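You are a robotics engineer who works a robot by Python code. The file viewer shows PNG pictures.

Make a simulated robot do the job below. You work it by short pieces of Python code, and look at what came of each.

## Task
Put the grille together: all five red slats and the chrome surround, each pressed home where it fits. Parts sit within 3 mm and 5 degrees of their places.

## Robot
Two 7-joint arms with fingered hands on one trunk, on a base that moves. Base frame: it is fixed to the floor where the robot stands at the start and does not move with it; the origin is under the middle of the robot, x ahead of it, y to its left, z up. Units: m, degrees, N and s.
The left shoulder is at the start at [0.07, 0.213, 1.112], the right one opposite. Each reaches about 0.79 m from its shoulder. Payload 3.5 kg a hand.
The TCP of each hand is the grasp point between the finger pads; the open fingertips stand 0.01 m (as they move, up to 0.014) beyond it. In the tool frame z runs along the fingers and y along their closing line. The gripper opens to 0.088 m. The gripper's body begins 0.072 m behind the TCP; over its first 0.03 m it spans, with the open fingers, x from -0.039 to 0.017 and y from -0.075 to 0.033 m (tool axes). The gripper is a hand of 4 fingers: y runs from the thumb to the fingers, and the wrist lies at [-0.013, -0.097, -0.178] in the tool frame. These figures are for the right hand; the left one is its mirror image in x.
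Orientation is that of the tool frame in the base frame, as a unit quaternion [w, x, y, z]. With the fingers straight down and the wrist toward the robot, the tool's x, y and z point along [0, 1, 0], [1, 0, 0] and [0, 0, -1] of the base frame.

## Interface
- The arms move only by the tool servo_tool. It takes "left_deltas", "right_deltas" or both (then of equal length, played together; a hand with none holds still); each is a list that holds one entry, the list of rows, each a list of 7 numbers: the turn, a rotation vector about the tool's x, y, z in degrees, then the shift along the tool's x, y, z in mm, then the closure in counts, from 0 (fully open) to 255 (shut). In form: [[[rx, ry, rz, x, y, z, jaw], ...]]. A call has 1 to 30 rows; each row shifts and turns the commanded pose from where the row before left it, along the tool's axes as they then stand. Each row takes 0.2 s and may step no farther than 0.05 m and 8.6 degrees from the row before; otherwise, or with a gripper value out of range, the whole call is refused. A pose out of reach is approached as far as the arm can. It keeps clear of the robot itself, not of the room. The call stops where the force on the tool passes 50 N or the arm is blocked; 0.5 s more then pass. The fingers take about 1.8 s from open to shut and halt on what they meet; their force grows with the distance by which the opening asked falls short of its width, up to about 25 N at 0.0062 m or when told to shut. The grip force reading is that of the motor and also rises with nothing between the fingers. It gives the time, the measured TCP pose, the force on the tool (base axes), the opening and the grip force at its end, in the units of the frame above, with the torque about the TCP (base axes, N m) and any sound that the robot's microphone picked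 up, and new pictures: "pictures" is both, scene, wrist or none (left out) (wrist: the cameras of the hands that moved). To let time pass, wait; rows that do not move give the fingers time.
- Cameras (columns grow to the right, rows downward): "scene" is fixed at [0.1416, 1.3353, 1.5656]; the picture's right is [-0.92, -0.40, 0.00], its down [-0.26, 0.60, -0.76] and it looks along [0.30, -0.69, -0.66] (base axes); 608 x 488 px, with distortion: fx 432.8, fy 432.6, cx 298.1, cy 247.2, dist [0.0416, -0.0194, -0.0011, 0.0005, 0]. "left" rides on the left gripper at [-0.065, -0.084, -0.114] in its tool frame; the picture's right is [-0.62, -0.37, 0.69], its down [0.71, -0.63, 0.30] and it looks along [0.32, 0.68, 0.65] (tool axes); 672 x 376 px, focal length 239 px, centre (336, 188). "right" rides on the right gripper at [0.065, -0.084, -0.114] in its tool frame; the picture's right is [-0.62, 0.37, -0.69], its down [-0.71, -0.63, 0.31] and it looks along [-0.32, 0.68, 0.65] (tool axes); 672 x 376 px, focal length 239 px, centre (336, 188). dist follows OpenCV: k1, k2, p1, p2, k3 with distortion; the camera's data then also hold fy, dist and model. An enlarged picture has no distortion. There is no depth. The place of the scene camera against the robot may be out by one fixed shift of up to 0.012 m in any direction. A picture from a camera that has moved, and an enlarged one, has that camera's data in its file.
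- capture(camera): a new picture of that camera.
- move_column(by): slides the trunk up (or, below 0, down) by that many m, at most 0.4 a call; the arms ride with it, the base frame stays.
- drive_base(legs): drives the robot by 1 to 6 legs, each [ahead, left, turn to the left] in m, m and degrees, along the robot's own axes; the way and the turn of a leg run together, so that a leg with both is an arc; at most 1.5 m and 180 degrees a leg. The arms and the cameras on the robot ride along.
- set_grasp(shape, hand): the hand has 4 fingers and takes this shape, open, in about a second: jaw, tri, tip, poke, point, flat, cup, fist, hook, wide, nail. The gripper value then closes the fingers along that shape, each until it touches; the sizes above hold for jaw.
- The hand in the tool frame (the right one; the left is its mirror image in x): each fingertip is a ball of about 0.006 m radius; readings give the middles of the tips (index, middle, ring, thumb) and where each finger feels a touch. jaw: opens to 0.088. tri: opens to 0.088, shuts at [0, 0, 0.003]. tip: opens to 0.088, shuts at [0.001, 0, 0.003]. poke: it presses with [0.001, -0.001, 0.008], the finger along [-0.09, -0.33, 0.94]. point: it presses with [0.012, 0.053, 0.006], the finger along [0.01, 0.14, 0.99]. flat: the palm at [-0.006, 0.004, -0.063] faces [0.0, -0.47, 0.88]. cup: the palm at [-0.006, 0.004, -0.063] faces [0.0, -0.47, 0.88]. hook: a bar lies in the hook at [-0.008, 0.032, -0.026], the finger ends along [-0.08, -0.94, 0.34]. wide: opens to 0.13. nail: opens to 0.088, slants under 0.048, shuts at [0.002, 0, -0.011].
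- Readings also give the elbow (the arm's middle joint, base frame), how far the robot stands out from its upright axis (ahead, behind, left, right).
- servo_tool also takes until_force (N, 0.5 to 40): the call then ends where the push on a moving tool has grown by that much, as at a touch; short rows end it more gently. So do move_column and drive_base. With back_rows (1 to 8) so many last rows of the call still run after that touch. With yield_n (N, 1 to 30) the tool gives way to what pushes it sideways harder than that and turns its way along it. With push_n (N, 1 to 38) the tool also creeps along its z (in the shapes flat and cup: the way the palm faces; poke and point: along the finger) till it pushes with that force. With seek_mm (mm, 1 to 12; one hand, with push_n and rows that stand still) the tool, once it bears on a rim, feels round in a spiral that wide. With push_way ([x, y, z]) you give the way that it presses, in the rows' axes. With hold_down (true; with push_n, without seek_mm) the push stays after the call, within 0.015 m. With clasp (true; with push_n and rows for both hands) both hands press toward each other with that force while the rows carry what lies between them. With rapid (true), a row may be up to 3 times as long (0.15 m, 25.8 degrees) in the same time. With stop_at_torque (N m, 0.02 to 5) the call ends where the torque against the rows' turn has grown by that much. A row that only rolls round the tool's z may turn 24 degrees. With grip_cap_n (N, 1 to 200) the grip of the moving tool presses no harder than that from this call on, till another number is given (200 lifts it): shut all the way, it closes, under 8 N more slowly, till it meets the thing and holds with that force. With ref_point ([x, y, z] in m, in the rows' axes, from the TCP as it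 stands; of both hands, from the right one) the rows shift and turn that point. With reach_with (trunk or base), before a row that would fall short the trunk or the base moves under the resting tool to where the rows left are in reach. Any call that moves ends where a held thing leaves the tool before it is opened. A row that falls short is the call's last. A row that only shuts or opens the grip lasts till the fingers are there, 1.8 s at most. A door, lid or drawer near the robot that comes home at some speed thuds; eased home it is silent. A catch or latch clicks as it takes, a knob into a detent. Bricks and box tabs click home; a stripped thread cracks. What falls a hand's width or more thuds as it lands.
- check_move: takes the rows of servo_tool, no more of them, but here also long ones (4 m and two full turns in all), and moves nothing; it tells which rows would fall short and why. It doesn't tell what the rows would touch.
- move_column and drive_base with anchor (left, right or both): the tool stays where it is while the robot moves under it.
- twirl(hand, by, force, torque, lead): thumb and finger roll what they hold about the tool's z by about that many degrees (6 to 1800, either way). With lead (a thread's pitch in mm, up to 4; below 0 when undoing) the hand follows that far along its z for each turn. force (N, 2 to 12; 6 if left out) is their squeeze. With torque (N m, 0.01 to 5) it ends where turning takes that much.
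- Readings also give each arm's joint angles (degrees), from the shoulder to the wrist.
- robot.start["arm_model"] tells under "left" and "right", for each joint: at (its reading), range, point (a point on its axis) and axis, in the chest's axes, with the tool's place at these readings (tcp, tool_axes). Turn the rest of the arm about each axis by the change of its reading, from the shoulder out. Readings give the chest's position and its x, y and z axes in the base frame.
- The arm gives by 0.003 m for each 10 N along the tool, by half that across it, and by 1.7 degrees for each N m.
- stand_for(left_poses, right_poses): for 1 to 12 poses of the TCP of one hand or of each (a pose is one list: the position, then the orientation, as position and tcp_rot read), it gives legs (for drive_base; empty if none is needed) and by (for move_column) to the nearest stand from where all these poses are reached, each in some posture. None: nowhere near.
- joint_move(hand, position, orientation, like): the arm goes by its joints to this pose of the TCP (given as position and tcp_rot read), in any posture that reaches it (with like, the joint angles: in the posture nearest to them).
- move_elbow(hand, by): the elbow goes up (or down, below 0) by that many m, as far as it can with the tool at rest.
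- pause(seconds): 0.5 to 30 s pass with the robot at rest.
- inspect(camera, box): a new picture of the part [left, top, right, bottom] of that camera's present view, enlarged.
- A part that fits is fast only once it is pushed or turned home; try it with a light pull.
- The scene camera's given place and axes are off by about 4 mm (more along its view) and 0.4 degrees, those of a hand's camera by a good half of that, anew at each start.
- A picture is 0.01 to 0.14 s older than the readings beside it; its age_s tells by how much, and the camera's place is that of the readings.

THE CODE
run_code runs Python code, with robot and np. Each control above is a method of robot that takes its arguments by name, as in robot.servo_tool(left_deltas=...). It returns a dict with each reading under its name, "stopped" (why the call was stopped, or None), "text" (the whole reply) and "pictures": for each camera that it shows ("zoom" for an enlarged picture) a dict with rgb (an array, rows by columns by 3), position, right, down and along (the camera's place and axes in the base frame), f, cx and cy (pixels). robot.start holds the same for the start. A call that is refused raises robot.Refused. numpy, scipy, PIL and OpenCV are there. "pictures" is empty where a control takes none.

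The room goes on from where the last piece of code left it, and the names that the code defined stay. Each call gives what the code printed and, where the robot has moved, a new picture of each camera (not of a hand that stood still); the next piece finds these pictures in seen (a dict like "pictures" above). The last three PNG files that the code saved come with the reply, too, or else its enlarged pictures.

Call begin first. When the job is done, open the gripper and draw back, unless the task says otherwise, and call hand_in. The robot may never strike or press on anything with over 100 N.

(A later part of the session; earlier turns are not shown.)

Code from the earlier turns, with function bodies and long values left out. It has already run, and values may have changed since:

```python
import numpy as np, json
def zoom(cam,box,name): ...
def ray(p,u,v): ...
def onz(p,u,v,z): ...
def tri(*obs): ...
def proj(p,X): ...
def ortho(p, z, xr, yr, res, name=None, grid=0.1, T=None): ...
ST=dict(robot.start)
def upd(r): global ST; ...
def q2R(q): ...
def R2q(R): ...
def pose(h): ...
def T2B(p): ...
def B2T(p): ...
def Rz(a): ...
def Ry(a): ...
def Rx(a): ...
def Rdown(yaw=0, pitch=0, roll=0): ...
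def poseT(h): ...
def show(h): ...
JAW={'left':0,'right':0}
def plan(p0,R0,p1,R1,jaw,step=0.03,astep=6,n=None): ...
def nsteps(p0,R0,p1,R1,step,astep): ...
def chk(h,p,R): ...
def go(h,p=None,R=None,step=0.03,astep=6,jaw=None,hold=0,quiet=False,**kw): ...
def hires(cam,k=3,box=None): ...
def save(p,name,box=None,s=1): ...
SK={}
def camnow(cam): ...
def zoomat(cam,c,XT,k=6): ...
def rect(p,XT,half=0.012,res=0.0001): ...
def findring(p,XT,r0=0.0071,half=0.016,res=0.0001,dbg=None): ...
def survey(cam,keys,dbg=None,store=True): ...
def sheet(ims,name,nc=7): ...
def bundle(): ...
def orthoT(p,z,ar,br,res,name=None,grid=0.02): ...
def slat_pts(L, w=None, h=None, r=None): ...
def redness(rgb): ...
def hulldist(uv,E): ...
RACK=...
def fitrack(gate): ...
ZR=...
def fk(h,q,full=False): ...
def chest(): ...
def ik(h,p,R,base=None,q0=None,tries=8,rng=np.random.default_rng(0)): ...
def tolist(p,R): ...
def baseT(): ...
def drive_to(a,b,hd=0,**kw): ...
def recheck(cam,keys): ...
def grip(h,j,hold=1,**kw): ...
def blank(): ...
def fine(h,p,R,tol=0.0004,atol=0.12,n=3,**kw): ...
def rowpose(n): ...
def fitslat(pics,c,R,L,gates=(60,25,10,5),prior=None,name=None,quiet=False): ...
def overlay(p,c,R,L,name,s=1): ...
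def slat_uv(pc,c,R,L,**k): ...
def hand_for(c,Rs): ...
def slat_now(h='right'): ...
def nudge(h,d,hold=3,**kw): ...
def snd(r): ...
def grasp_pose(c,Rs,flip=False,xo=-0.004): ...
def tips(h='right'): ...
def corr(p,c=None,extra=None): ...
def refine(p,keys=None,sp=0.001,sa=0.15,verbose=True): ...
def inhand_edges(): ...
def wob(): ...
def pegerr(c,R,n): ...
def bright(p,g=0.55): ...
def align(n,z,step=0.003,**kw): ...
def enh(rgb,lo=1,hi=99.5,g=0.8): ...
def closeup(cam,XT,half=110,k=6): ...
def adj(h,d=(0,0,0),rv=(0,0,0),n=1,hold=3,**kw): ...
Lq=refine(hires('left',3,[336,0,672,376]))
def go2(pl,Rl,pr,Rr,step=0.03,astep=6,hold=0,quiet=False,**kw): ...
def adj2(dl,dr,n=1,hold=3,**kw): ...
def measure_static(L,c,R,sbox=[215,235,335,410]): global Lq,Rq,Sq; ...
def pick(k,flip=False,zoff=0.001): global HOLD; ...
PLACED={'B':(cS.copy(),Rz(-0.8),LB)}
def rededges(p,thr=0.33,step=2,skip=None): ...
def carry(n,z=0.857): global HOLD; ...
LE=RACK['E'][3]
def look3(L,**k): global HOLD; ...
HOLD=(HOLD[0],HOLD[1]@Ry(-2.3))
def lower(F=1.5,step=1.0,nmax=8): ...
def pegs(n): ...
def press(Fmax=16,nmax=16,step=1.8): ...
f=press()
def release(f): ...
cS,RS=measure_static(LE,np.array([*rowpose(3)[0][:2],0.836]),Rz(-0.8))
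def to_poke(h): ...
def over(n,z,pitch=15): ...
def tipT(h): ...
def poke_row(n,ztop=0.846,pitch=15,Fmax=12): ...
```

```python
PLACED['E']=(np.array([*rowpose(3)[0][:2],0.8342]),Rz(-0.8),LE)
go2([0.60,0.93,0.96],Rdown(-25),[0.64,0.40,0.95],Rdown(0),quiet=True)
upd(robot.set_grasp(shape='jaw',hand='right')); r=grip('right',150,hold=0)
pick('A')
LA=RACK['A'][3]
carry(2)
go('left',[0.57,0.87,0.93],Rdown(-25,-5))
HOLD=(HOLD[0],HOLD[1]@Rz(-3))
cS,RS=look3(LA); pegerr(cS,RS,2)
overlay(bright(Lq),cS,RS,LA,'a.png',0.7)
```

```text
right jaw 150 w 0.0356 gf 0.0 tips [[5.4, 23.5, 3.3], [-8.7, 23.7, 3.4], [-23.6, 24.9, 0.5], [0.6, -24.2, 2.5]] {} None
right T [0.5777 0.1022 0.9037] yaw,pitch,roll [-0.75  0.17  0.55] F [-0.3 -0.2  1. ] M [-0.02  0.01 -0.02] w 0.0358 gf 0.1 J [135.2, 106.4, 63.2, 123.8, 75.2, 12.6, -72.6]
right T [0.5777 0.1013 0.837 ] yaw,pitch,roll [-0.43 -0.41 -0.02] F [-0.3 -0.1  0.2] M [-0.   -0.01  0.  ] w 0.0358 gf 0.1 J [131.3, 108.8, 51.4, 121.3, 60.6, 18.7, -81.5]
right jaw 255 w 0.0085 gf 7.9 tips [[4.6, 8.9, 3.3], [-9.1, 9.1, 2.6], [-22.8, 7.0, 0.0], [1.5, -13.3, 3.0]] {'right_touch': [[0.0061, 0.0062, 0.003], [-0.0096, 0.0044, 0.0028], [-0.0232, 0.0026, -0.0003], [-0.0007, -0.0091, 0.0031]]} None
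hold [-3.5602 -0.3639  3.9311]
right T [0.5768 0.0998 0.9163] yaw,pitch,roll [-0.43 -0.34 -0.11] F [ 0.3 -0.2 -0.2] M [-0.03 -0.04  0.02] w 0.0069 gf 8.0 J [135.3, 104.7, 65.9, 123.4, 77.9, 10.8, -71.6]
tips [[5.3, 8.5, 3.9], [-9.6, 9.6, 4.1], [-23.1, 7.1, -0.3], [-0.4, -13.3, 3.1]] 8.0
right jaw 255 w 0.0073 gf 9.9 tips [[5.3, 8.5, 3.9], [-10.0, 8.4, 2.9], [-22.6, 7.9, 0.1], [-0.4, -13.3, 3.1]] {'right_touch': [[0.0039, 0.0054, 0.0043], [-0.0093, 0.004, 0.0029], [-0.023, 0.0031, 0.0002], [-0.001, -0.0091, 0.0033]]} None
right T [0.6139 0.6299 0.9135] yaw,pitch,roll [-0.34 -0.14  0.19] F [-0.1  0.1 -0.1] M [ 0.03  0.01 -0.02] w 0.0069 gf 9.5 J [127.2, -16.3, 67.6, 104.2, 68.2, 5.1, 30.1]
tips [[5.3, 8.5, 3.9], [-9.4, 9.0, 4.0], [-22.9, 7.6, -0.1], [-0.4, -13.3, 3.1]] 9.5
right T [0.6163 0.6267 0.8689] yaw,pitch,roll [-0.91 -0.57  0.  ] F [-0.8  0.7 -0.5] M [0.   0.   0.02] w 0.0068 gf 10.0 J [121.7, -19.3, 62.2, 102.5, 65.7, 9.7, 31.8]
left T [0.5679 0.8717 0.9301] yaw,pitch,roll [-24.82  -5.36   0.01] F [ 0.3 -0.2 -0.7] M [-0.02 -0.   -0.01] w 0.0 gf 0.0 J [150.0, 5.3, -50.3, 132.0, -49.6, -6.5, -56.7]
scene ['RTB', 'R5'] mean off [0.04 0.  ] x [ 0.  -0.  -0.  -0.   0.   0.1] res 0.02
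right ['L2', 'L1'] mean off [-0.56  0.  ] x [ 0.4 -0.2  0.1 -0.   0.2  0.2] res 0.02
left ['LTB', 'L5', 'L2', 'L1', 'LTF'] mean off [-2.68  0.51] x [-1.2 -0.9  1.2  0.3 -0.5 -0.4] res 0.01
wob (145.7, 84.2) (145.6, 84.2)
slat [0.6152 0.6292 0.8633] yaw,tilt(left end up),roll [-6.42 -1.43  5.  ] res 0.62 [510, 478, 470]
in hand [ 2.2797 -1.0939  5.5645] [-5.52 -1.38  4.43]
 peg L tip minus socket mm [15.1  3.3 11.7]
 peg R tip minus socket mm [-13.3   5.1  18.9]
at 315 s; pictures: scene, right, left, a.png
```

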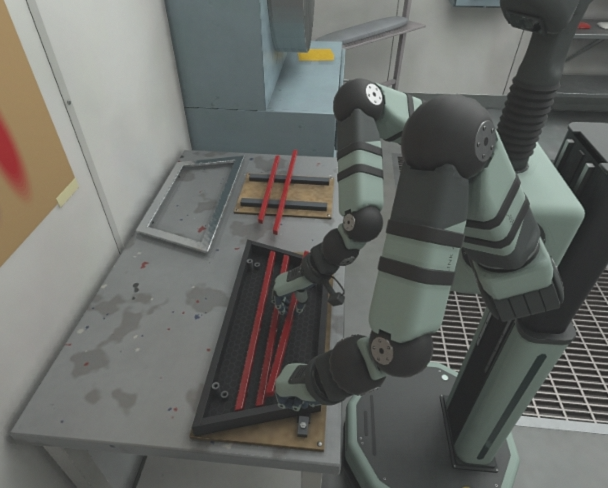

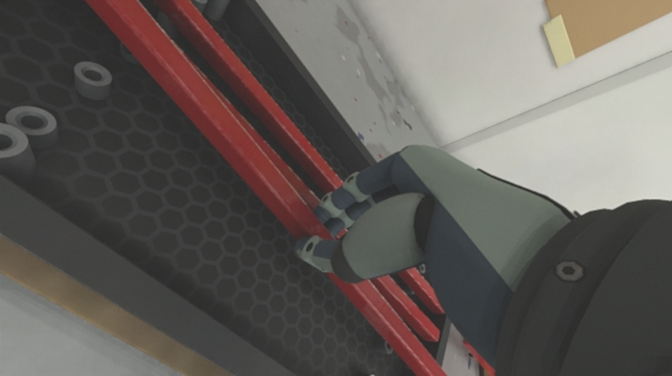

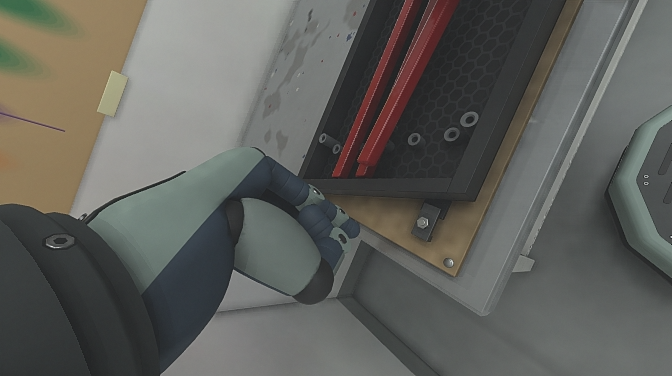

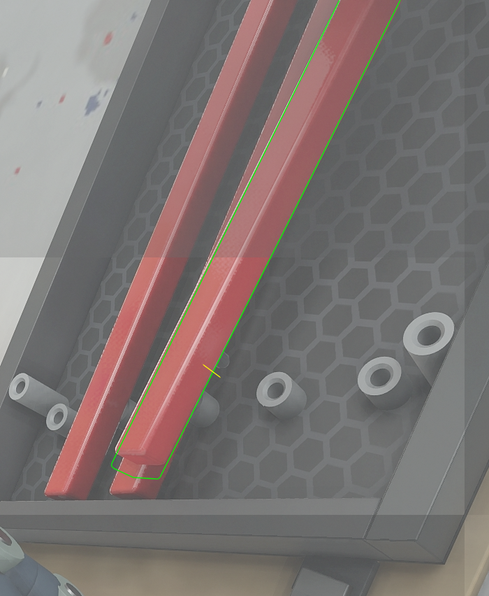

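```python
HOLD=(np.array([-0.0045,HOLD[0][1],HOLD[0][2]]),HOLD[1])
align(2,0.854)
cS,RS=look3(LA,gates=(25,10,5)); pegerr(cS,RS,2)
overlay(bright(Lq),cS,RS,LA,'b.png',0.7); pegs(2)
```

```text
right T [0.6132 0.6301 0.8581] yaw,pitch,roll [4.67 2.38 0.76] F [0.  0.  0.2] M [-0.02  0.01 -0.01] w 0.0065 gf 9.8 J [117.7, -17.6, 63.2, 105.6, 67.2, 18.8, 29.0]
scene ['R5'] mean off [ 0.04 -0.09] x [ 0.  0. -0. -0.  0. -0.] res 0.00
right ['L5', 'L2', 'L1', 'LTF'] mean off [0.32 2.31] x [ 0.7  1.5  0.6 -0.4  0.5  0.1] res 0.05
left ['L5', 'L2', 'L1', 'LTF'] mean off [-2.56  0.21] x [-1.3 -0.7  1.2  0.2 -0.5 -0.4] res 0.02
wob (157.4, 94.1) (157.4, 94.1)
slat [0.6124 0.6265 0.8537] yaw,tilt(left end up),roll [-0.97 -0.5   0.66] res 0.53 [523, 410, 391]
in hand [-3.6601 -1.3277  4.2676] [-5.61 -1.49  2.96]
 peg L tip minus socket mm [0.2 1.6 4.4]
 peg R tip minus socket mm [-0.7  1.7  6.9]
at 317 s; pictures: scene, right, b.png, a.png
```

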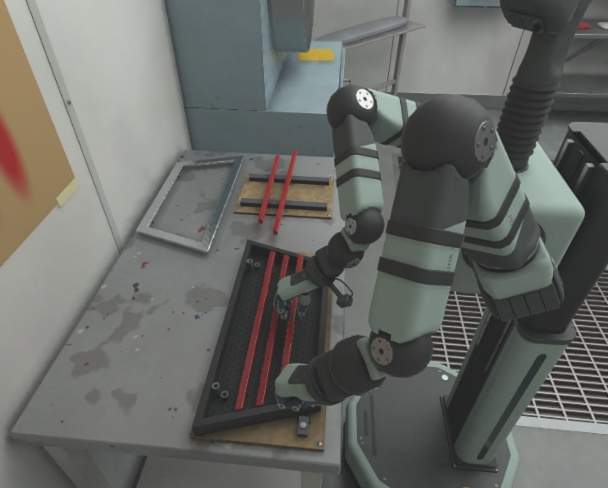

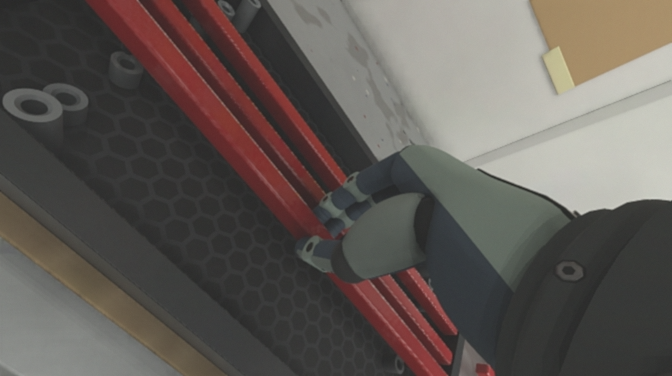

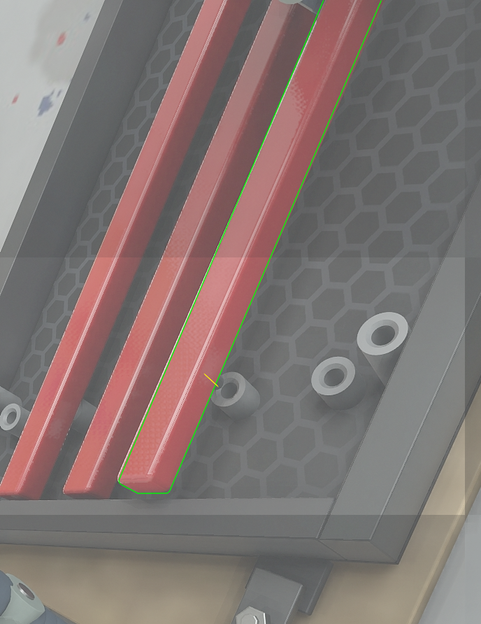

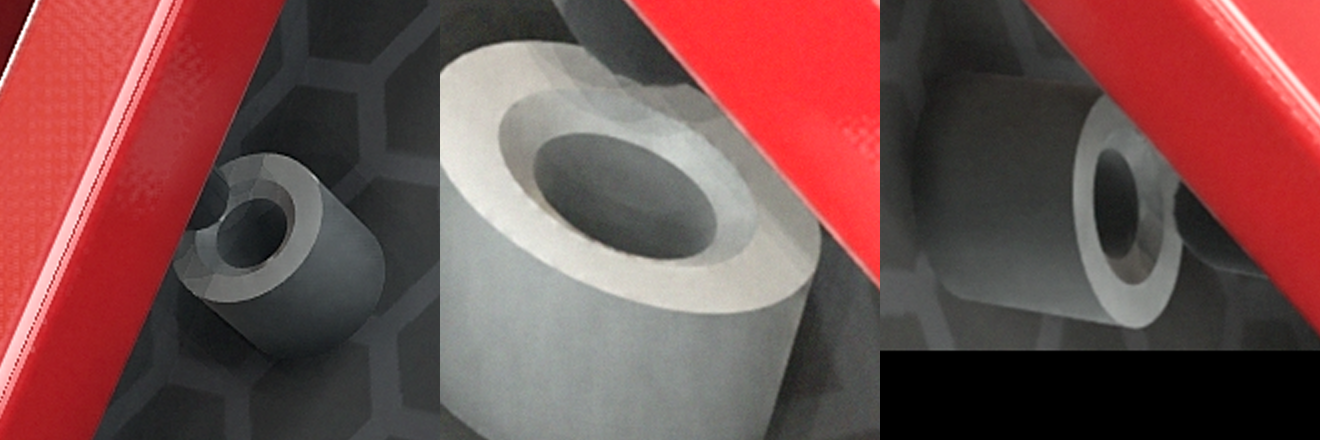

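```python
adj('right',(0.2,-1.6,-3.5),(0.3,0,0.1),n=2,hold=0)
lower(step=1.5)
cS,RS=look3(LA,gates=(20,10,5)); pegerr(cS,RS,2)
pegs(2)
```

```text
right [0.6131 0.6291 0.8551] meanF None M [ 0.02 -0.01 -0.01] None []
right [0.6136 0.6279 0.8523] meanF [-0.21 -0.04 -0.52] M [-0.02 -0.05  0.01] None []
right [0.6126 0.6286 0.8516] meanF [-0.2   0.4  -0.27] M [-0.02 -0.   -0.01] None []
right [0.6141 0.6282 0.8507] meanF [-0.32 -0.12 -0.13] M [ 0.   -0.02 -0.04] None []
right [0.613  0.6276 0.8493] meanF [0.16 0.41 1.82] M [ 0.02 -0.02 -0.04] None []
scene no rings
right ['L1', 'LTF'] mean off [-0.39  0.05] x [ 0.2 -0.1  0.2  0.2  0.1  0.1] res 0.04
left ['L1', 'LTF'] mean off [-2.25  0.14] x [-1.3 -0.4  0.6  0.2 -0.8 -0.3] res 0.02
wob (164.0, 95.3) (164.0, 95.3)
slat [0.6128 0.6236 0.8448] yaw,tilt(left end up),roll [-0.84 -0.43  0.98] res 0.70 [518, 683, 710]
in hand [-4.0602 -0.754   4.3887] [-5.8  -1.76  3.15]
 peg L tip minus socket mm [ 0.2 -1.2 -4.4]
 peg R tip minus socket mm [-0.  -1.2 -2.2]
at 321 s; pictures: scene, right, a.png
```

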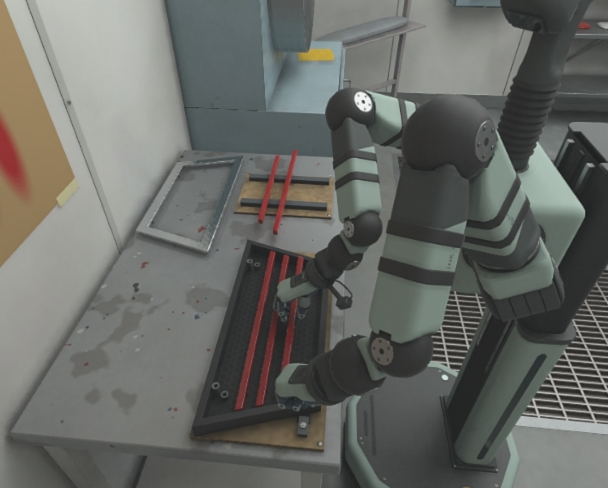

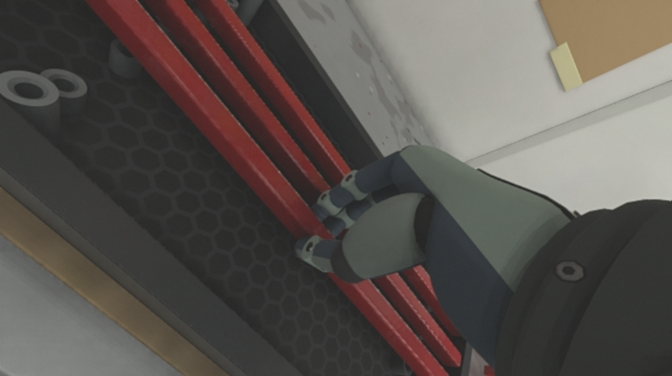

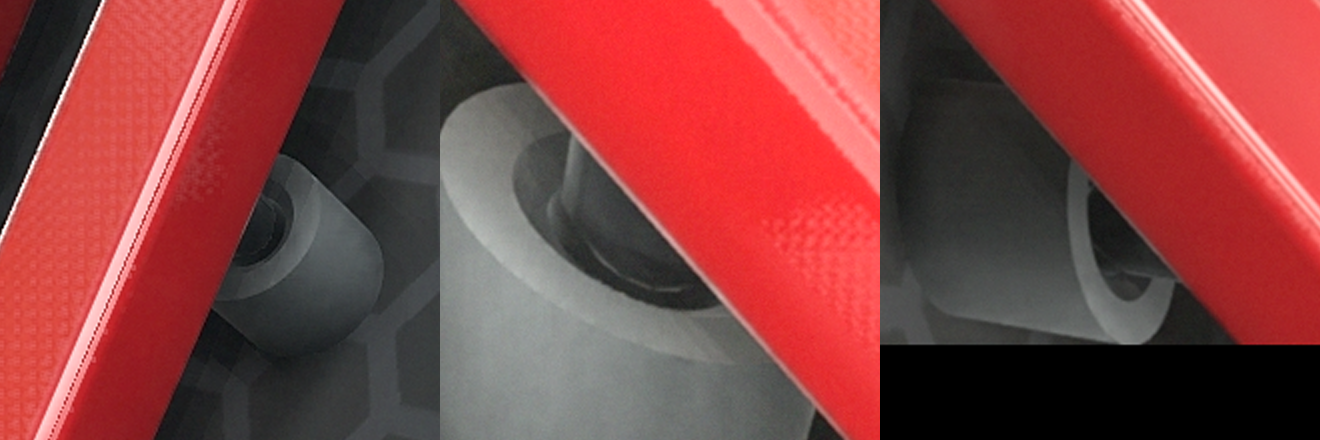

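```python
f=press(Fmax=12)
release(f)
go('right',[0.63,0.46,0.92],Rdown(0),quiet=True)
cS,RS=measure_static(LA,np.array([*rowpose(2)[0][:2],0.838]),Rz(-0.8)); pegerr(cS,RS,2)
if abs(cS[0]-rowpose(2)[0][0])<0.0015 and cS[2]<0.843:
    to_poke('right'); poke_row(2,ztop=cS[2]+0.007)
blank()
```

```text
right [0.6145 0.6279 0.8487] meanF [0.73 0.39 3.07] M [-0.01 -0.01  0.  ] None []
right [0.612  0.6288 0.8476] meanF [0.7  0.21 4.92] M [-0.01  0.01  0.  ] None []
right [0.6131 0.6296 0.8464] meanF [0.1  0.39 5.07] M [-0.02  0.03 -0.02] None []
right [0.6136 0.6296 0.8447] meanF [-0.61 -0.93  7.34] M [-0.04  0.04  0.  ] None []
right [0.614  0.6297 0.8442] meanF [-0.96 -0.11  9.35] M [ 0.02  0.04 -0.02] None []
right [0.6136 0.6289 0.8439] meanF [-0.47 -0.35 11.66] M [-0.04  0.02  0.02] None []
right [0.6125 0.6289 0.8424] meanF [-0.17 -0.07 14.01] M [-0.04  0.02  0.  ] None []
tips [[4.0, 9.2, 2.8], [-9.2, 8.5, 2.7], [-23.7, 6.8, -0.4], [0.4, -12.2, 2.1]] 10.1
right [0.6128 0.6295 0.8442] meanF [1.19 1.04 4.22] M [0.01 0.02 0.  ] None []
right jaw 190 w 0.0228 gf 0.0 tips [[5.2, 17.2, 2.5], [-8.8, 17.0, 3.2], [-22.5, 17.6, 0.4], [-0.8, -17.8, 2.2]] {'right_touch': [None, [-0.0094, 0.0295, 0.0023], None, None]} None
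right [0.6132 0.6289 0.8541] meanF None M [ 0.01 -0.03  0.02] None []
right T [0.6131 0.6288 0.9052] yaw,pitch,roll [4.98 2.29 1.11] F [-0.1  0.4 -0.7] M [ 0.   -0.02  0.  ] w 0.0349 gf 0.1 J [124.1, -13.8, 68.0, 108.2, 68.1, 13.2, 27.4]
scene ['L5', 'RTB', 'R5', 'R1', 'RTF'] mean off [0.04 0.01] x [-0.2 -0.1  0.1 -0.1  0.1  0. ] res 0.03
left ['L1', 'LTF'] mean off [-2.41  0.96] x [-1.3 -0.9  0.4  0.4 -0.7 -0.4] res 0.02
right ['R1', 'RTF'] mean off [-1.02 -0.26] x [ 0.1 -0.6  0.6  0.3  0.1  0.2] res 0.04
slat [0.6131 0.6242 0.8388] yaw,tilt(left end up),roll [-0.82  0.08  1.89] res 0.45 [676, 533, 561]
 peg L tip minus socket mm [-0.8 -1.  -9.1]
 peg R tip minus socket mm [-0.9 -1.  -9.5]
right jaw 0 w 0.0882 gf 0.0 tips [[5.6, 48.4, 2.3], [-9.0, 50.5, 3.5], [-23.1, 50.1, -0.4], [0.2, -50.8, 0.8]] {} None
tips [[2.1, -0.4, 2.9], [-6.7, -2.9, -38.5], [-20.9, -7.3, -46.4], [5.2, -3.5, -35.3]] 0.1
l tcp z 0.8592 tip [0.6155 0.7702 0.8571] F [ 0.2  0.  -0.1] | r tcp z 0.8594 tip [0.6087 0.4813 0.8565] F [ 0.1  0.1 -0. ] |  None []
l tcp z 0.8562 tip [0.6167 0.7692 0.8541] F [ 0.1 -0.3 -0.4] | r tcp z 0.8574 tip [0.6095 0.4794 0.8545] F [ 0.3 -0.1  0.1] |  None []
l tcp z 0.8550 tip [0.6161 0.7698 0.8529] F [0.  0.  1.4] | r tcp z 0.8551 tip [0.6091 0.4806 0.8522] F [-0.2 -0.5  0.6] |  None []
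l tcp z 0.8547 tip [0.6162 0.7696 0.8526] F [0.7 0.1 6.4] | r tcp z 0.8553 tip [0.6093 0.4805 0.8533] F [ 0.8 -0.4  2.5] |  None []
l tcp z 0.8526 tip [0.6173 0.7705 0.8505] F [1.1 0.5 5.7] | r tcp z 0.8550 tip [0.6085 0.4813 0.8535] F [ 0.4 -0.7  6.3] |  None []
l tcp z 0.8507 tip [0.6164 0.7693 0.8482] F [1.  0.2 6. ] | r tcp z 0.8511 tip [0.6086 0.4806 0.8493] F [1.1 0.1 5.7] |  None ['heard: snap']
l tcp z 0.8505 tip [0.6165 0.7693 0.848 ] F [ 1.3  0.1 10.6] | r tcp z 0.8507 tip [0.6079 0.4805 0.8479] F [-0.6  1.   6. ] |  None []
l tcp z 0.8504 tip [0.6168 0.7692 0.8472] F [ 1.6 -0.2 13.3] | r tcp z 0.8514 tip [0.6103 0.4793 0.8489] F [-3.4  1.2 11.3] |  None []
l tcp z 0.8499 tip [0.6158 0.7689 0.8467] F [ 2.  -0.4 12.9] | r tcp z 0.8513 tip [0.6104 0.4793 0.8488] F [-5.6  0.7 16.3] |  None []
l tcp z 0.8630 tip [0.6161 0.771  0.8602] F [-0.4  0.3  0.3] | r tcp z 0.8673 tip [0.6085 0.4813 0.8642] F [-0.9  0.8  0.6] |  None []
at 351 s; pictures: scene, right, left, n.png
```

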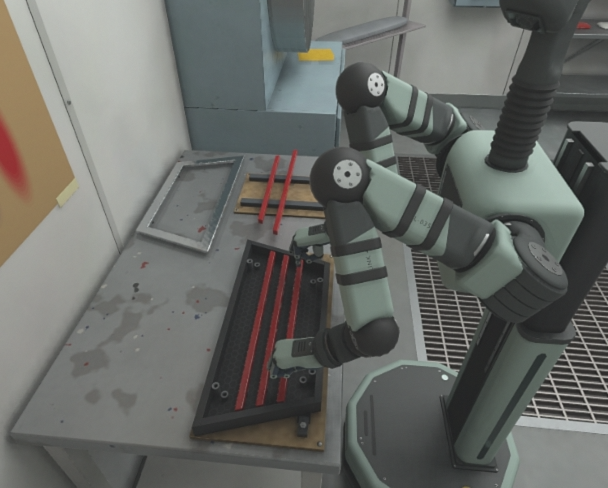

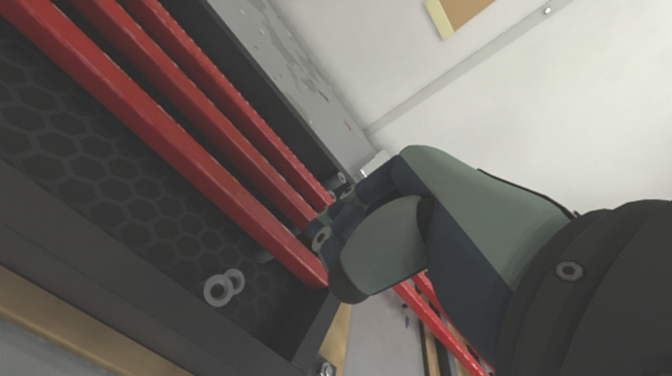

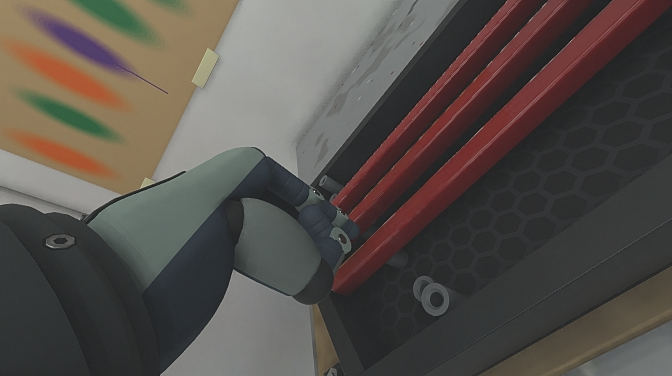

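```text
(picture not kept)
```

```python
PLACED['A']=(np.array([*rowpose(2)[0][:2],0.8342]),Rz(-0.8),LA)
go2([0.58,0.90,0.98],Rdown(-15),[0.66,0.36,0.97],Rdown(0),quiet=True)
upd(robot.set_grasp(shape='jaw',hand='right')); r=grip('right',150,hold=0)
drive_to(0.215,0.36)
show('right')
def chkpath(h,way):
    p0,R0=poseT(h); rows=[]
    for p,R in way:
        p=np.array(p,float); rows+=plan(p0,R0,p,R,JAW[h],0.2,30); p0,R0=p,R
    return robot.check_move(**{h+'_deltas':[rows]})['text'].split('\n')[0]
for k,pit in(('C',12),('D',0)):
    a,b,y,L=RACK[k]
    print(k,chkpath('right',[([0.68,0.15,0.95],Rdown(-90)),([a,b,0.92],Rdown(y-360,pit)),([a,b,0.836],Rdown(y-360,pit))]))
```

```text
right jaw 150 w 0.0354 gf 0.0 tips [[5.2, 23.2, 3.6], [-8.7, 23.8, 4.2], [-22.9, 25.1, 1.4], [0.4, -24.4, 2.2]] {} None
base [0.2119 0.3608 0.    ] None
right T [0.6775 0.1817 0.9701] yaw,pitch,roll [-0.34  0.35  0.11] F [-0.1 -0.4  0.1] M [ 0.01 -0.06  0.01] w 0.035 gf 0.0 J [145.9, 33.6, 42.8, 129.6, 51.7, 9.5, -3.6]
C every row is in reach
D every row is in reach
at 358 s; pictures: scene, right, left
```

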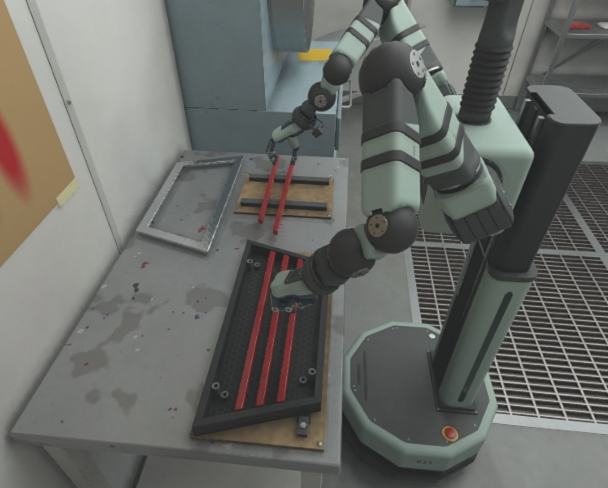

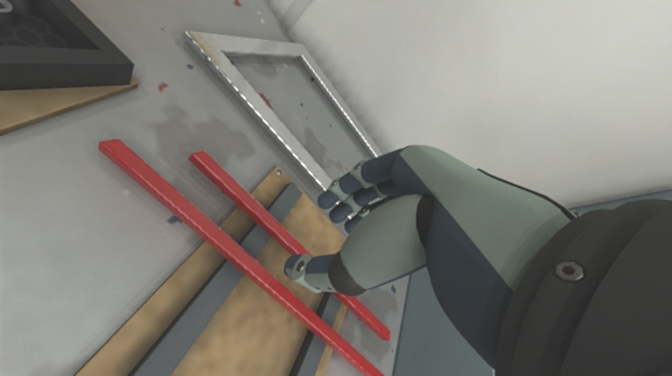

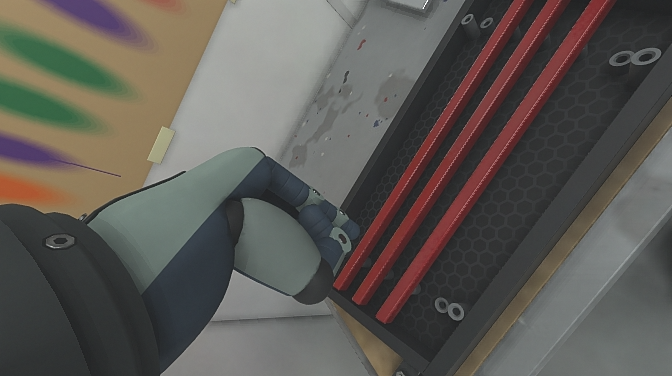

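```python
go('right',[0.68,0.15,0.95],Rdown(-90),astep=6)
a,b,y,L=RACK['C']; LC=L
RR=Rdown(y,10); c=np.array([a,b,ZR+0.0015]); pp=c-RR@np.array([-0.004,0,0.0025])
go('right',pp+[0,0,0.08],RR,astep=6,hold=1)
Rq=hires('right',2,[0,0,480,376]); Sq=hires('scene',6,[250,143,310,240])
cS,RS=fitslat([Rq,Sq],[a,b,ZR],Rz(y),L,gates=(20,10,5))
overlay(Rq,cS,RS,L,'a.png',0.7)
```

```text
right T [0.6801 0.1522 0.9519] yaw,pitch,roll [-90.28   0.1   -0.13] F [-0.2 -0.4 -0.3] M [-0.03 -0.    0.05] w 0.035 gf 0.1 J [137.7, -4.0, 31.1, 100.9, 69.4, -36.0, 73.3]
right T [0.6818 0.0901 0.9148] yaw,pitch,roll [178.64   9.94   0.1 ] F [-0.7  0.5  0.5] M [ 0.04 -0.04  0.01] w 0.035 gf 0.0 J [110.7, -8.5, -14.5, 57.3, 48.8, -108.7, 123.2]
slat [0.6813 0.1007 0.8345] yaw,tilt(left end up),roll [178.22  -0.39  -5.49] res 0.52 [633, 450]
at 365 s; pictures: scene, right, a.png
```

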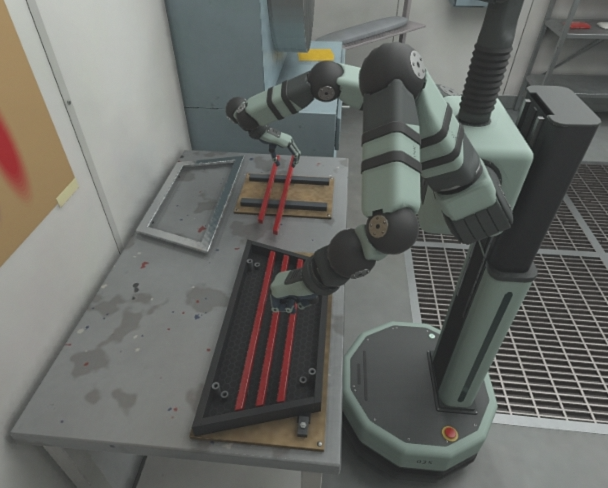

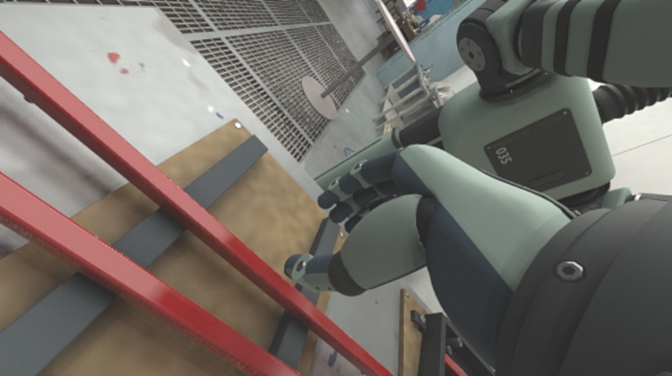

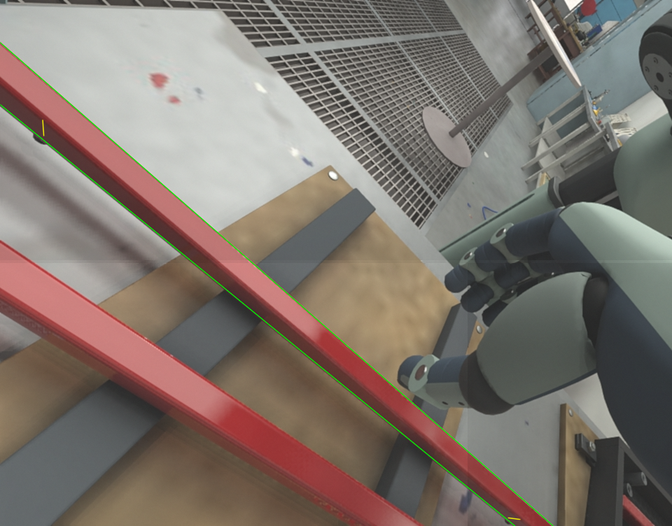

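```python
go('right',pp+[0,0,0.018],RR,step=0.01,hold=1,quiet=True)
r=go('right',pp,RR,step=0.005,hold=1,until_force=5)
assert not r['stopped']
r=grip('right',255,hold=2,grip_cap_n=8)
p,R=poseT('right'); HOLD=(R.T@(c-p),R.T@Rz(y)); print('hold',HOLD[0]*1000)
go('right',p+[0,0,0.03],R,step=0.008,quiet=True)
r=go('right',p+[0,0,0.07],R,step=0.015,hold=2); tips()
r=grip('right',255,hold=0,grip_cap_n=10)
print(chkpath('right',[([0.68,0.17,0.92],R),([0.69,0.20,0.93],Rdown(-90,10)),([0.69,0.22,0.93],Rdown(0,10))]))
zoom('scene',[220,100,350,240],'a.png');
```

```text
right T [0.6808 0.0916 0.838 ] yaw,pitch,roll [178.84  10.12  -0.35] F [-0.4  0.4  0.5] M [-0.02  0.04  0.01] w 0.035 gf 0.1 J [101.8, -4.1, -6.1, 52.2, 47.8, -100.4, 129.9]
right jaw 255 w 0.0088 gf 7.8 tips [[4.8, 9.2, 3.0], [-9.1, 8.7, 2.4], [-23.1, 9.7, -0.1], [-0.6, -13.7, 3.4]] {'right_touch': [[0.0061, 0.0053, 0.0031], [-0.01, 0.0038, 0.0021], [-0.0228, 0.0047, -0.0006], [0.0, -0.0088, 0.0023]]} None
hold [-4.0096 -0.9503  4.7578]
right T [0.682  0.0919 0.91  ] yaw,pitch,roll [178.94  10.12  -0.36] F [-0.5 -0.6 -0.8] M [ 0.01 -0.    0.02] w 0.0087 gf 8.2 J [111.4, -6.9, -11.7, 58.3, 45.3, -106.4, 127.8]
tips [[5.2, 10.6, 2.7], [-9.1, 8.7, 2.4], [-23.0, 8.8, 0.0], [-0.2, -13.4, 2.0]] 8.2
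right jaw 255 w 0.008 gf 9.9 tips [[5.4, 9.6, 2.3], [-9.0, 8.3, 2.5], [-22.8, 8.7, -0.4], [0.5, -13.5, 3.4]] {'right_touch': [[0.005, 0.0046, 0.0031], [-0.0088, 0.0041, 0.0035], [-0.0224, 0.0043, -0.0001], [0.0003, -0.0089, 0.0028]]} None
right hand would fall short: row 3, 4, 5, 6, 7, 8 (row 3: the arm would meet the robot's body; short by 0.006 m and 16.0 degrees; another posture of the arm reaches the last pose; with reach_with the robot looks for a place from which the rows are in reach)
at 373 s; pictures: scene, right, a.png
```

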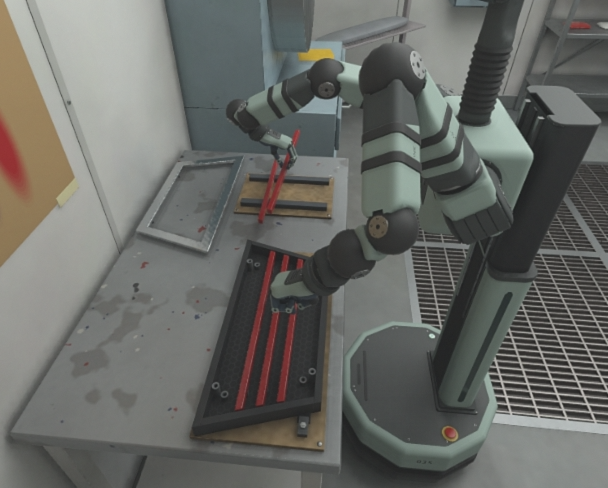

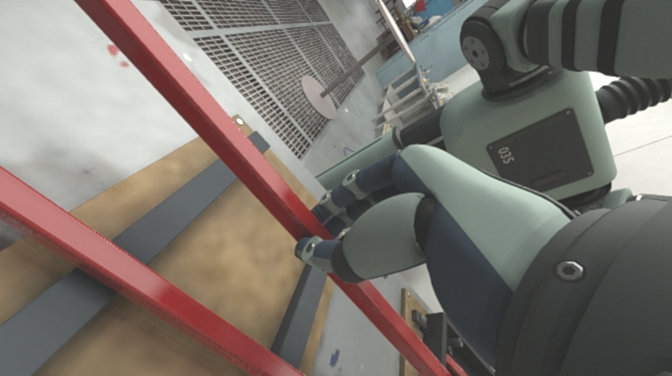

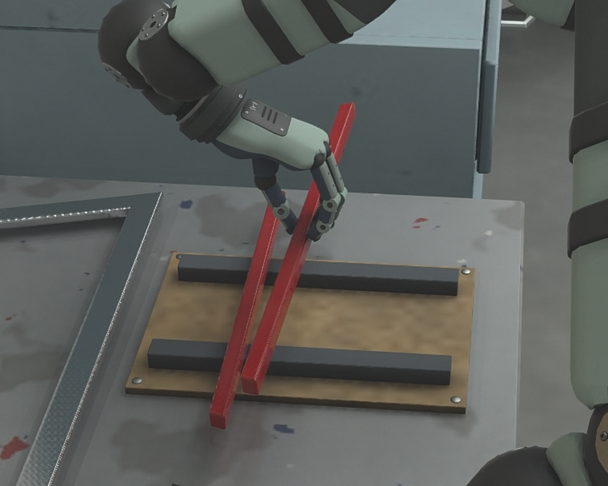

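```python
way=[([0.69,0.10,0.93],Rdown(-135,6)),([0.69,0.12,0.94],Rdown(-90,5)),([0.69,0.14,0.94],Rdown(-45,7)),([0.69,0.16,0.94],Rdown(0,10))]
t=chkpath('right',way); print(t)
if 'every row' in t:
    for p_,R_ in way:
        r=go('right',p_,R_,astep=4)
        if r['stopped']: break
    tips()
```

```text
every row is in reach
right T [0.6881 0.1012 0.9299] yaw,pitch,roll [-135.48    6.29    0.36] F [ 0.3  0.3 -1.2] M [0.04 0.03 0.05] w 0.008 gf 10.2 J [125.9, -20.2, -8.4, 80.3, 36.6, -77.8, 107.6]
right T [0.6907 0.1179 0.9413] yaw,pitch,roll [-89.91   5.07  -0.23] F [ 0.3 -0.5 -0.4] M [-0.    0.03  0.02] w 0.0081 gf 10.3 J [137.5, -9.6, 20.2, 100.7, 61.0, -35.9, 73.8]
right T [0.6902 0.1419 0.9396] yaw,pitch,roll [-44.97   6.67   0.35] F [ 0.6 -0.3  0.6] M [ 0.01  0.03 -0.02] w 0.0081 gf 9.9 J [148.0, -4.7, 22.6, 124.4, 46.7, 0.0, 54.8]
right T [0.6903 0.1591 0.94  ] yaw,pitch,roll [ 0.23 10.32 -0.18] F [ 0.6  0.9 -0.8] M [-0.01  0.03 -0.02] w 0.0081 gf 9.3 J [152.5, 18.0, 14.0, 134.9, 20.5, 28.0, -4.1]
tips [[5.4, 9.6, 2.3], [-9.6, 7.9, 2.8], [-22.1, 7.9, 0.1], [0.5, -13.5, 3.4]] 9.3
at 386 s; pictures: scene, right
```

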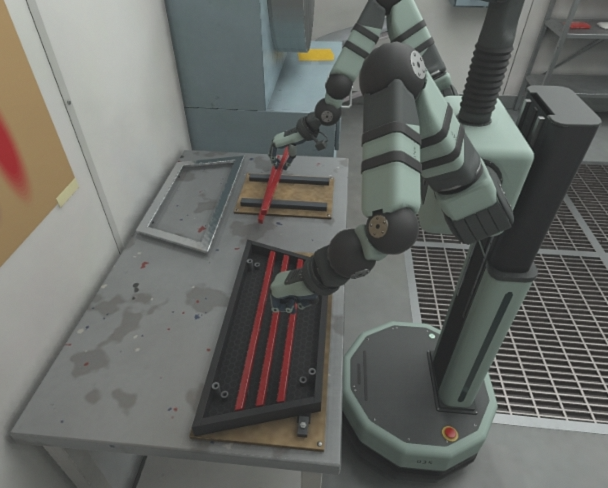

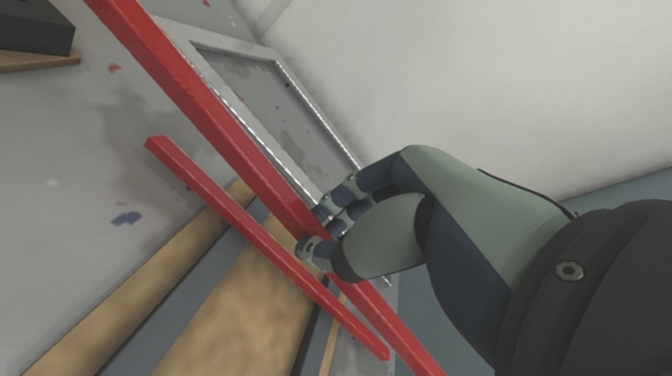

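```python
drive_to(0.20,0.54)
HOLD=(HOLD[0],HOLD[1]@Rz(-4))
c,y,s=rowpose(5); pp,RR=hand_for([c[0],c[1],0.91],Rz(y))
print(chk('right',pp,RR).split('\n')[0], chk('right',pp-[0,0,0.075],RR).split('\n')[0])
go('left',[0.66,0.92,0.94],Rdown(-25,0),quiet=True)
go('right',pp,RR,step=0.025); tips()
pp,RR=hand_for([c[0],c[1],0.865],Rz(y)); go('right',pp,RR,step=0.01,hold=1)
cS,RS=look3(LC); pegerr(cS,RS,5)
overlay(bright(Lq),cS,RS,LC,'a.png',0.7)
```

```text
base [ 0.2015  0.538  -0.3   ] None
every row is in reach every row is in reach
right T [0.7222 0.6301 0.9157] yaw,pitch,roll [ 3.8  10.15 -0.47] F [ 0.1 -0.3 -1.3] M [ 0.01  0.01 -0.01] w 0.0081 gf 10.6 J [126.8, -17.4, 53.9, 92.8, 54.8, 12.4, 16.6]
tips [[5.4, 9.6, 2.3], [-9.6, 7.9, 2.8], [-22.1, 7.9, 0.1], [0.5, -13.5, 3.4]] 10.6
right T [0.719  0.6274 0.87  ] yaw,pitch,roll [ 3.88  9.62 -0.29] F [ 1.  -0.3 -0.6] M [ 0.03 -0.05  0.04] w 0.0083 gf 10.3 J [116.2, -16.2, 55.6, 90.6, 59.0, 20.7, 14.0]
scene ['LTB', 'RTB'] mean off [0.05 0.05] x [ 0.  -0.2  0.4 -0.1  0.   0. ] res 0.02
right ['L5'] mean off [0.13 0.06] x [-0.1  0.1 -0.  -0.  -0.  -0. ] res 0.00
left ['L5'] mean off [-1.78  0.33] x [-0.8 -0.3  0.2  0.2 -0.6 -0.2] res 0.01
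wob (107.0, 59.2) (107.0, 59.2)
slat [0.7189 0.6203 0.8654] yaw,tilt(left end up),roll [-0.84 -0.31 -5.09] res 0.42 [737, 690, 650]
in hand [-7.1374 -1.3021  4.4626] [-4.6  -0.81  4.51]
 peg L tip minus socket mm [ 0.6 -3.  16.5]
 peg R tip minus socket mm [ 0.3 -3.  18.5]
at 394 s; pictures: scene, right, left, a.png
```

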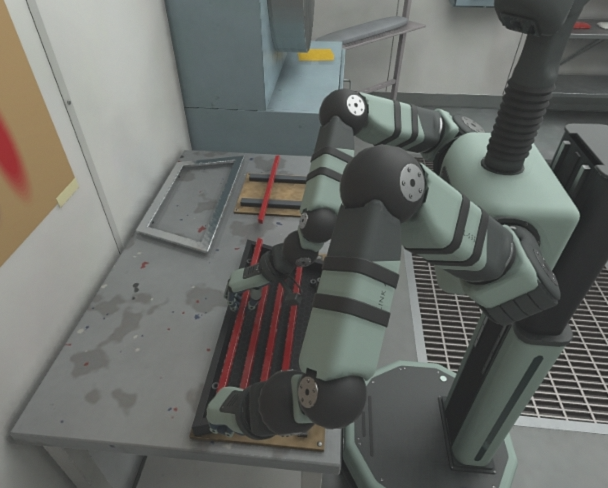

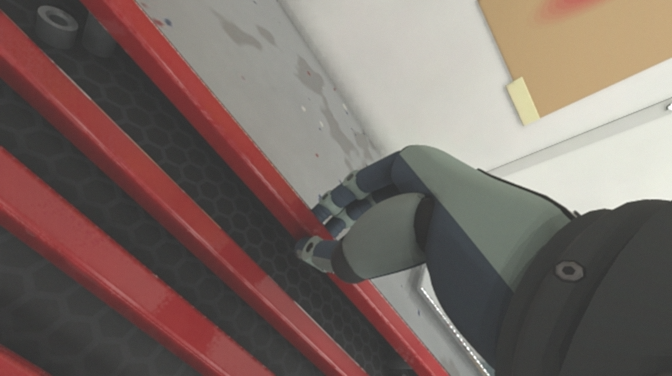

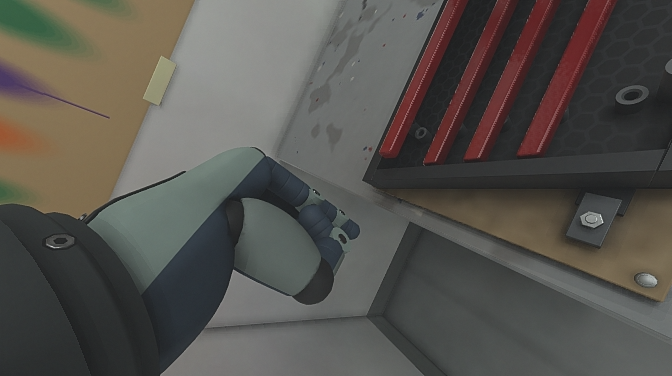

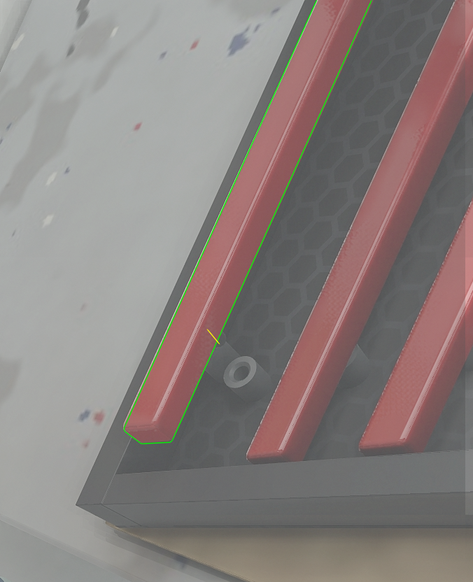

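```python
HOLD=(HOLD[0],HOLD[1]@Ry(1.5))
align(5,0.854)
cS,RS=look3(LC,gates=(25,10,5)); pegerr(cS,RS,5)
pegs(5)
```

```text
right T [0.7237 0.631  0.8583] yaw,pitch,roll [3.68 3.84 0.67] F [-0.3  0.2 -0.7] M [0.01 0.02 0.  ] w 0.0083 gf 9.9 J [114.3, -14.9, 55.4, 86.1, 55.7, 14.7, 8.8]
scene ['LTB', 'RTB'] mean off [0.04 0.01] x [-0.  -0.2  0.4 -0.1  0.   0.2] res 0.02
right ['L5'] mean off [0.21 0.4 ] x [-0.   0.2  0.1 -0.1  0.  -0.1] res 0.00
left ['L5'] mean off [-1.81  0.45] x [-0.8 -0.4  0.2  0.3 -0.6 -0.2] res 0.01
wob (98.8, 53.6) (98.8, 53.6)
slat [0.7218 0.6229 0.8554] yaw,tilt(left end up),roll [-0.9   0.19 -0.74] res 0.55 [670, 689, 668]
in hand [-8.006  -2.6517  2.5912] [-4.58 -0.79  3.04]
 peg L tip minus socket mm [ 2.  -0.1  8. ]
 peg R tip minus socket mm [ 1.3 -0.1  6.8]
at 396 s; pictures: scene, right, a.png
```

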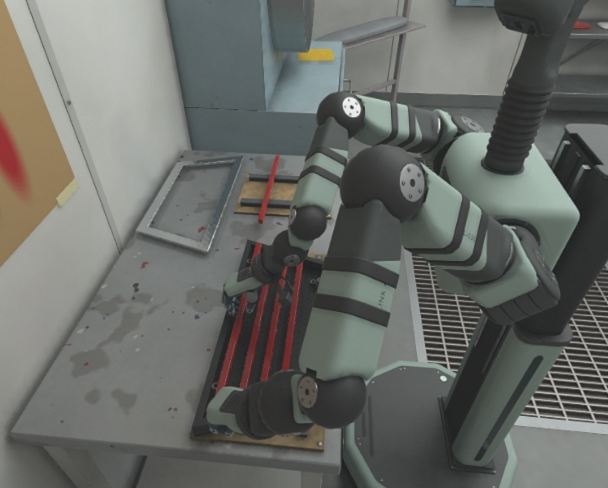

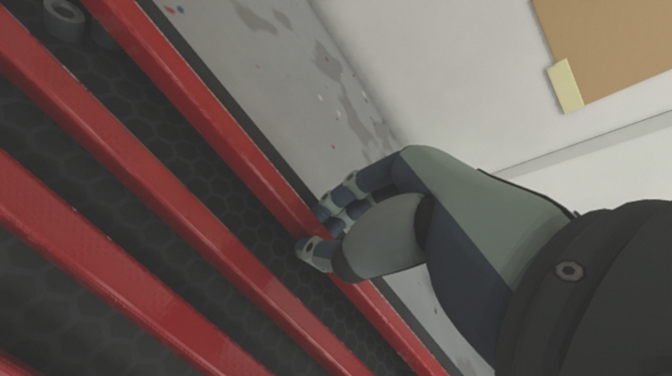

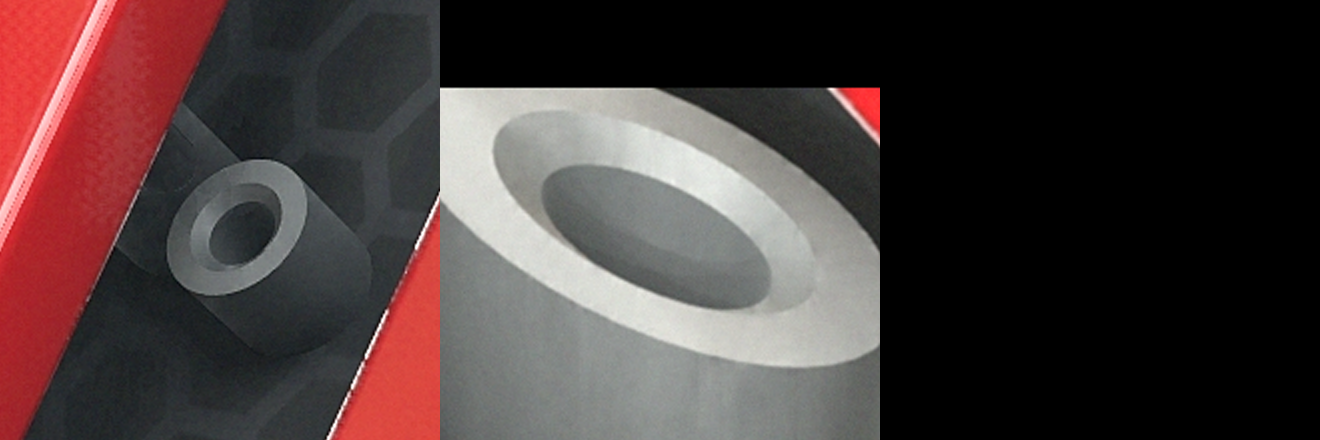

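```python
adj('right',(-1.6,0,-5),(-0.1,0,0.1),n=2,hold=0)
lower(step=1.5)
print(ST.get('right_touch'))
cS,RS=look3(LC,gates=(20,10,5)); pegerr(cS,RS,5)
pegs(5)
```

```text
right [0.7211 0.6303 0.8544] meanF None M [-0.02  0.01 -0.02] None []
right [0.722  0.6292 0.8526] meanF [-0.23 -0.36 -0.36] M [-0.03 -0.01 -0.03] None []
right [0.7209 0.6308 0.8512] meanF [-0.35  0.3  -0.57] M [ 0.   -0.02  0.  ] None []
right [0.7218 0.6303 0.8499] meanF [0.78 0.37 1.27] M [-0.05 -0.06  0.02] None []
right [0.7204 0.6303 0.8493] meanF [0.46 0.64 2.99] M [-0.01  0.    0.01] None []
[[0.0052, 0.0056, 0.0039], [-0.0095, 0.0044, 0.0035], [-0.0222, 0.0041, -0.0009], [0.0, -0.009, 0.0029]]
scene ['LTB', 'RTB'] mean off [0.06 0.05] x [-0.  -0.1  0.3 -0.1  0.   0.1] res 0.01
right no rings
left ['LTB', 'L5'] mean off [-1.78  0.52] x [-0.8 -0.4  0.1  0.3 -0.6 -0.2] res 0.01
wob (76.3, 51.4) (76.3, 51.3)
slat [0.7206 0.6184 0.8446] yaw,tilt(left end up),roll [-0.91 -0.43 -2.71] res 0.55 [628, 701, 665]
in hand [-11.9443  -0.927    4.4879] [-4.55 -1.48  1.16]
 peg L tip minus socket mm [ 1.6 -4.9 -4.7]
 peg R tip minus socket mm [ 0.9 -4.8 -2. ]
at 399 s; pictures: scene, right, a.png
```

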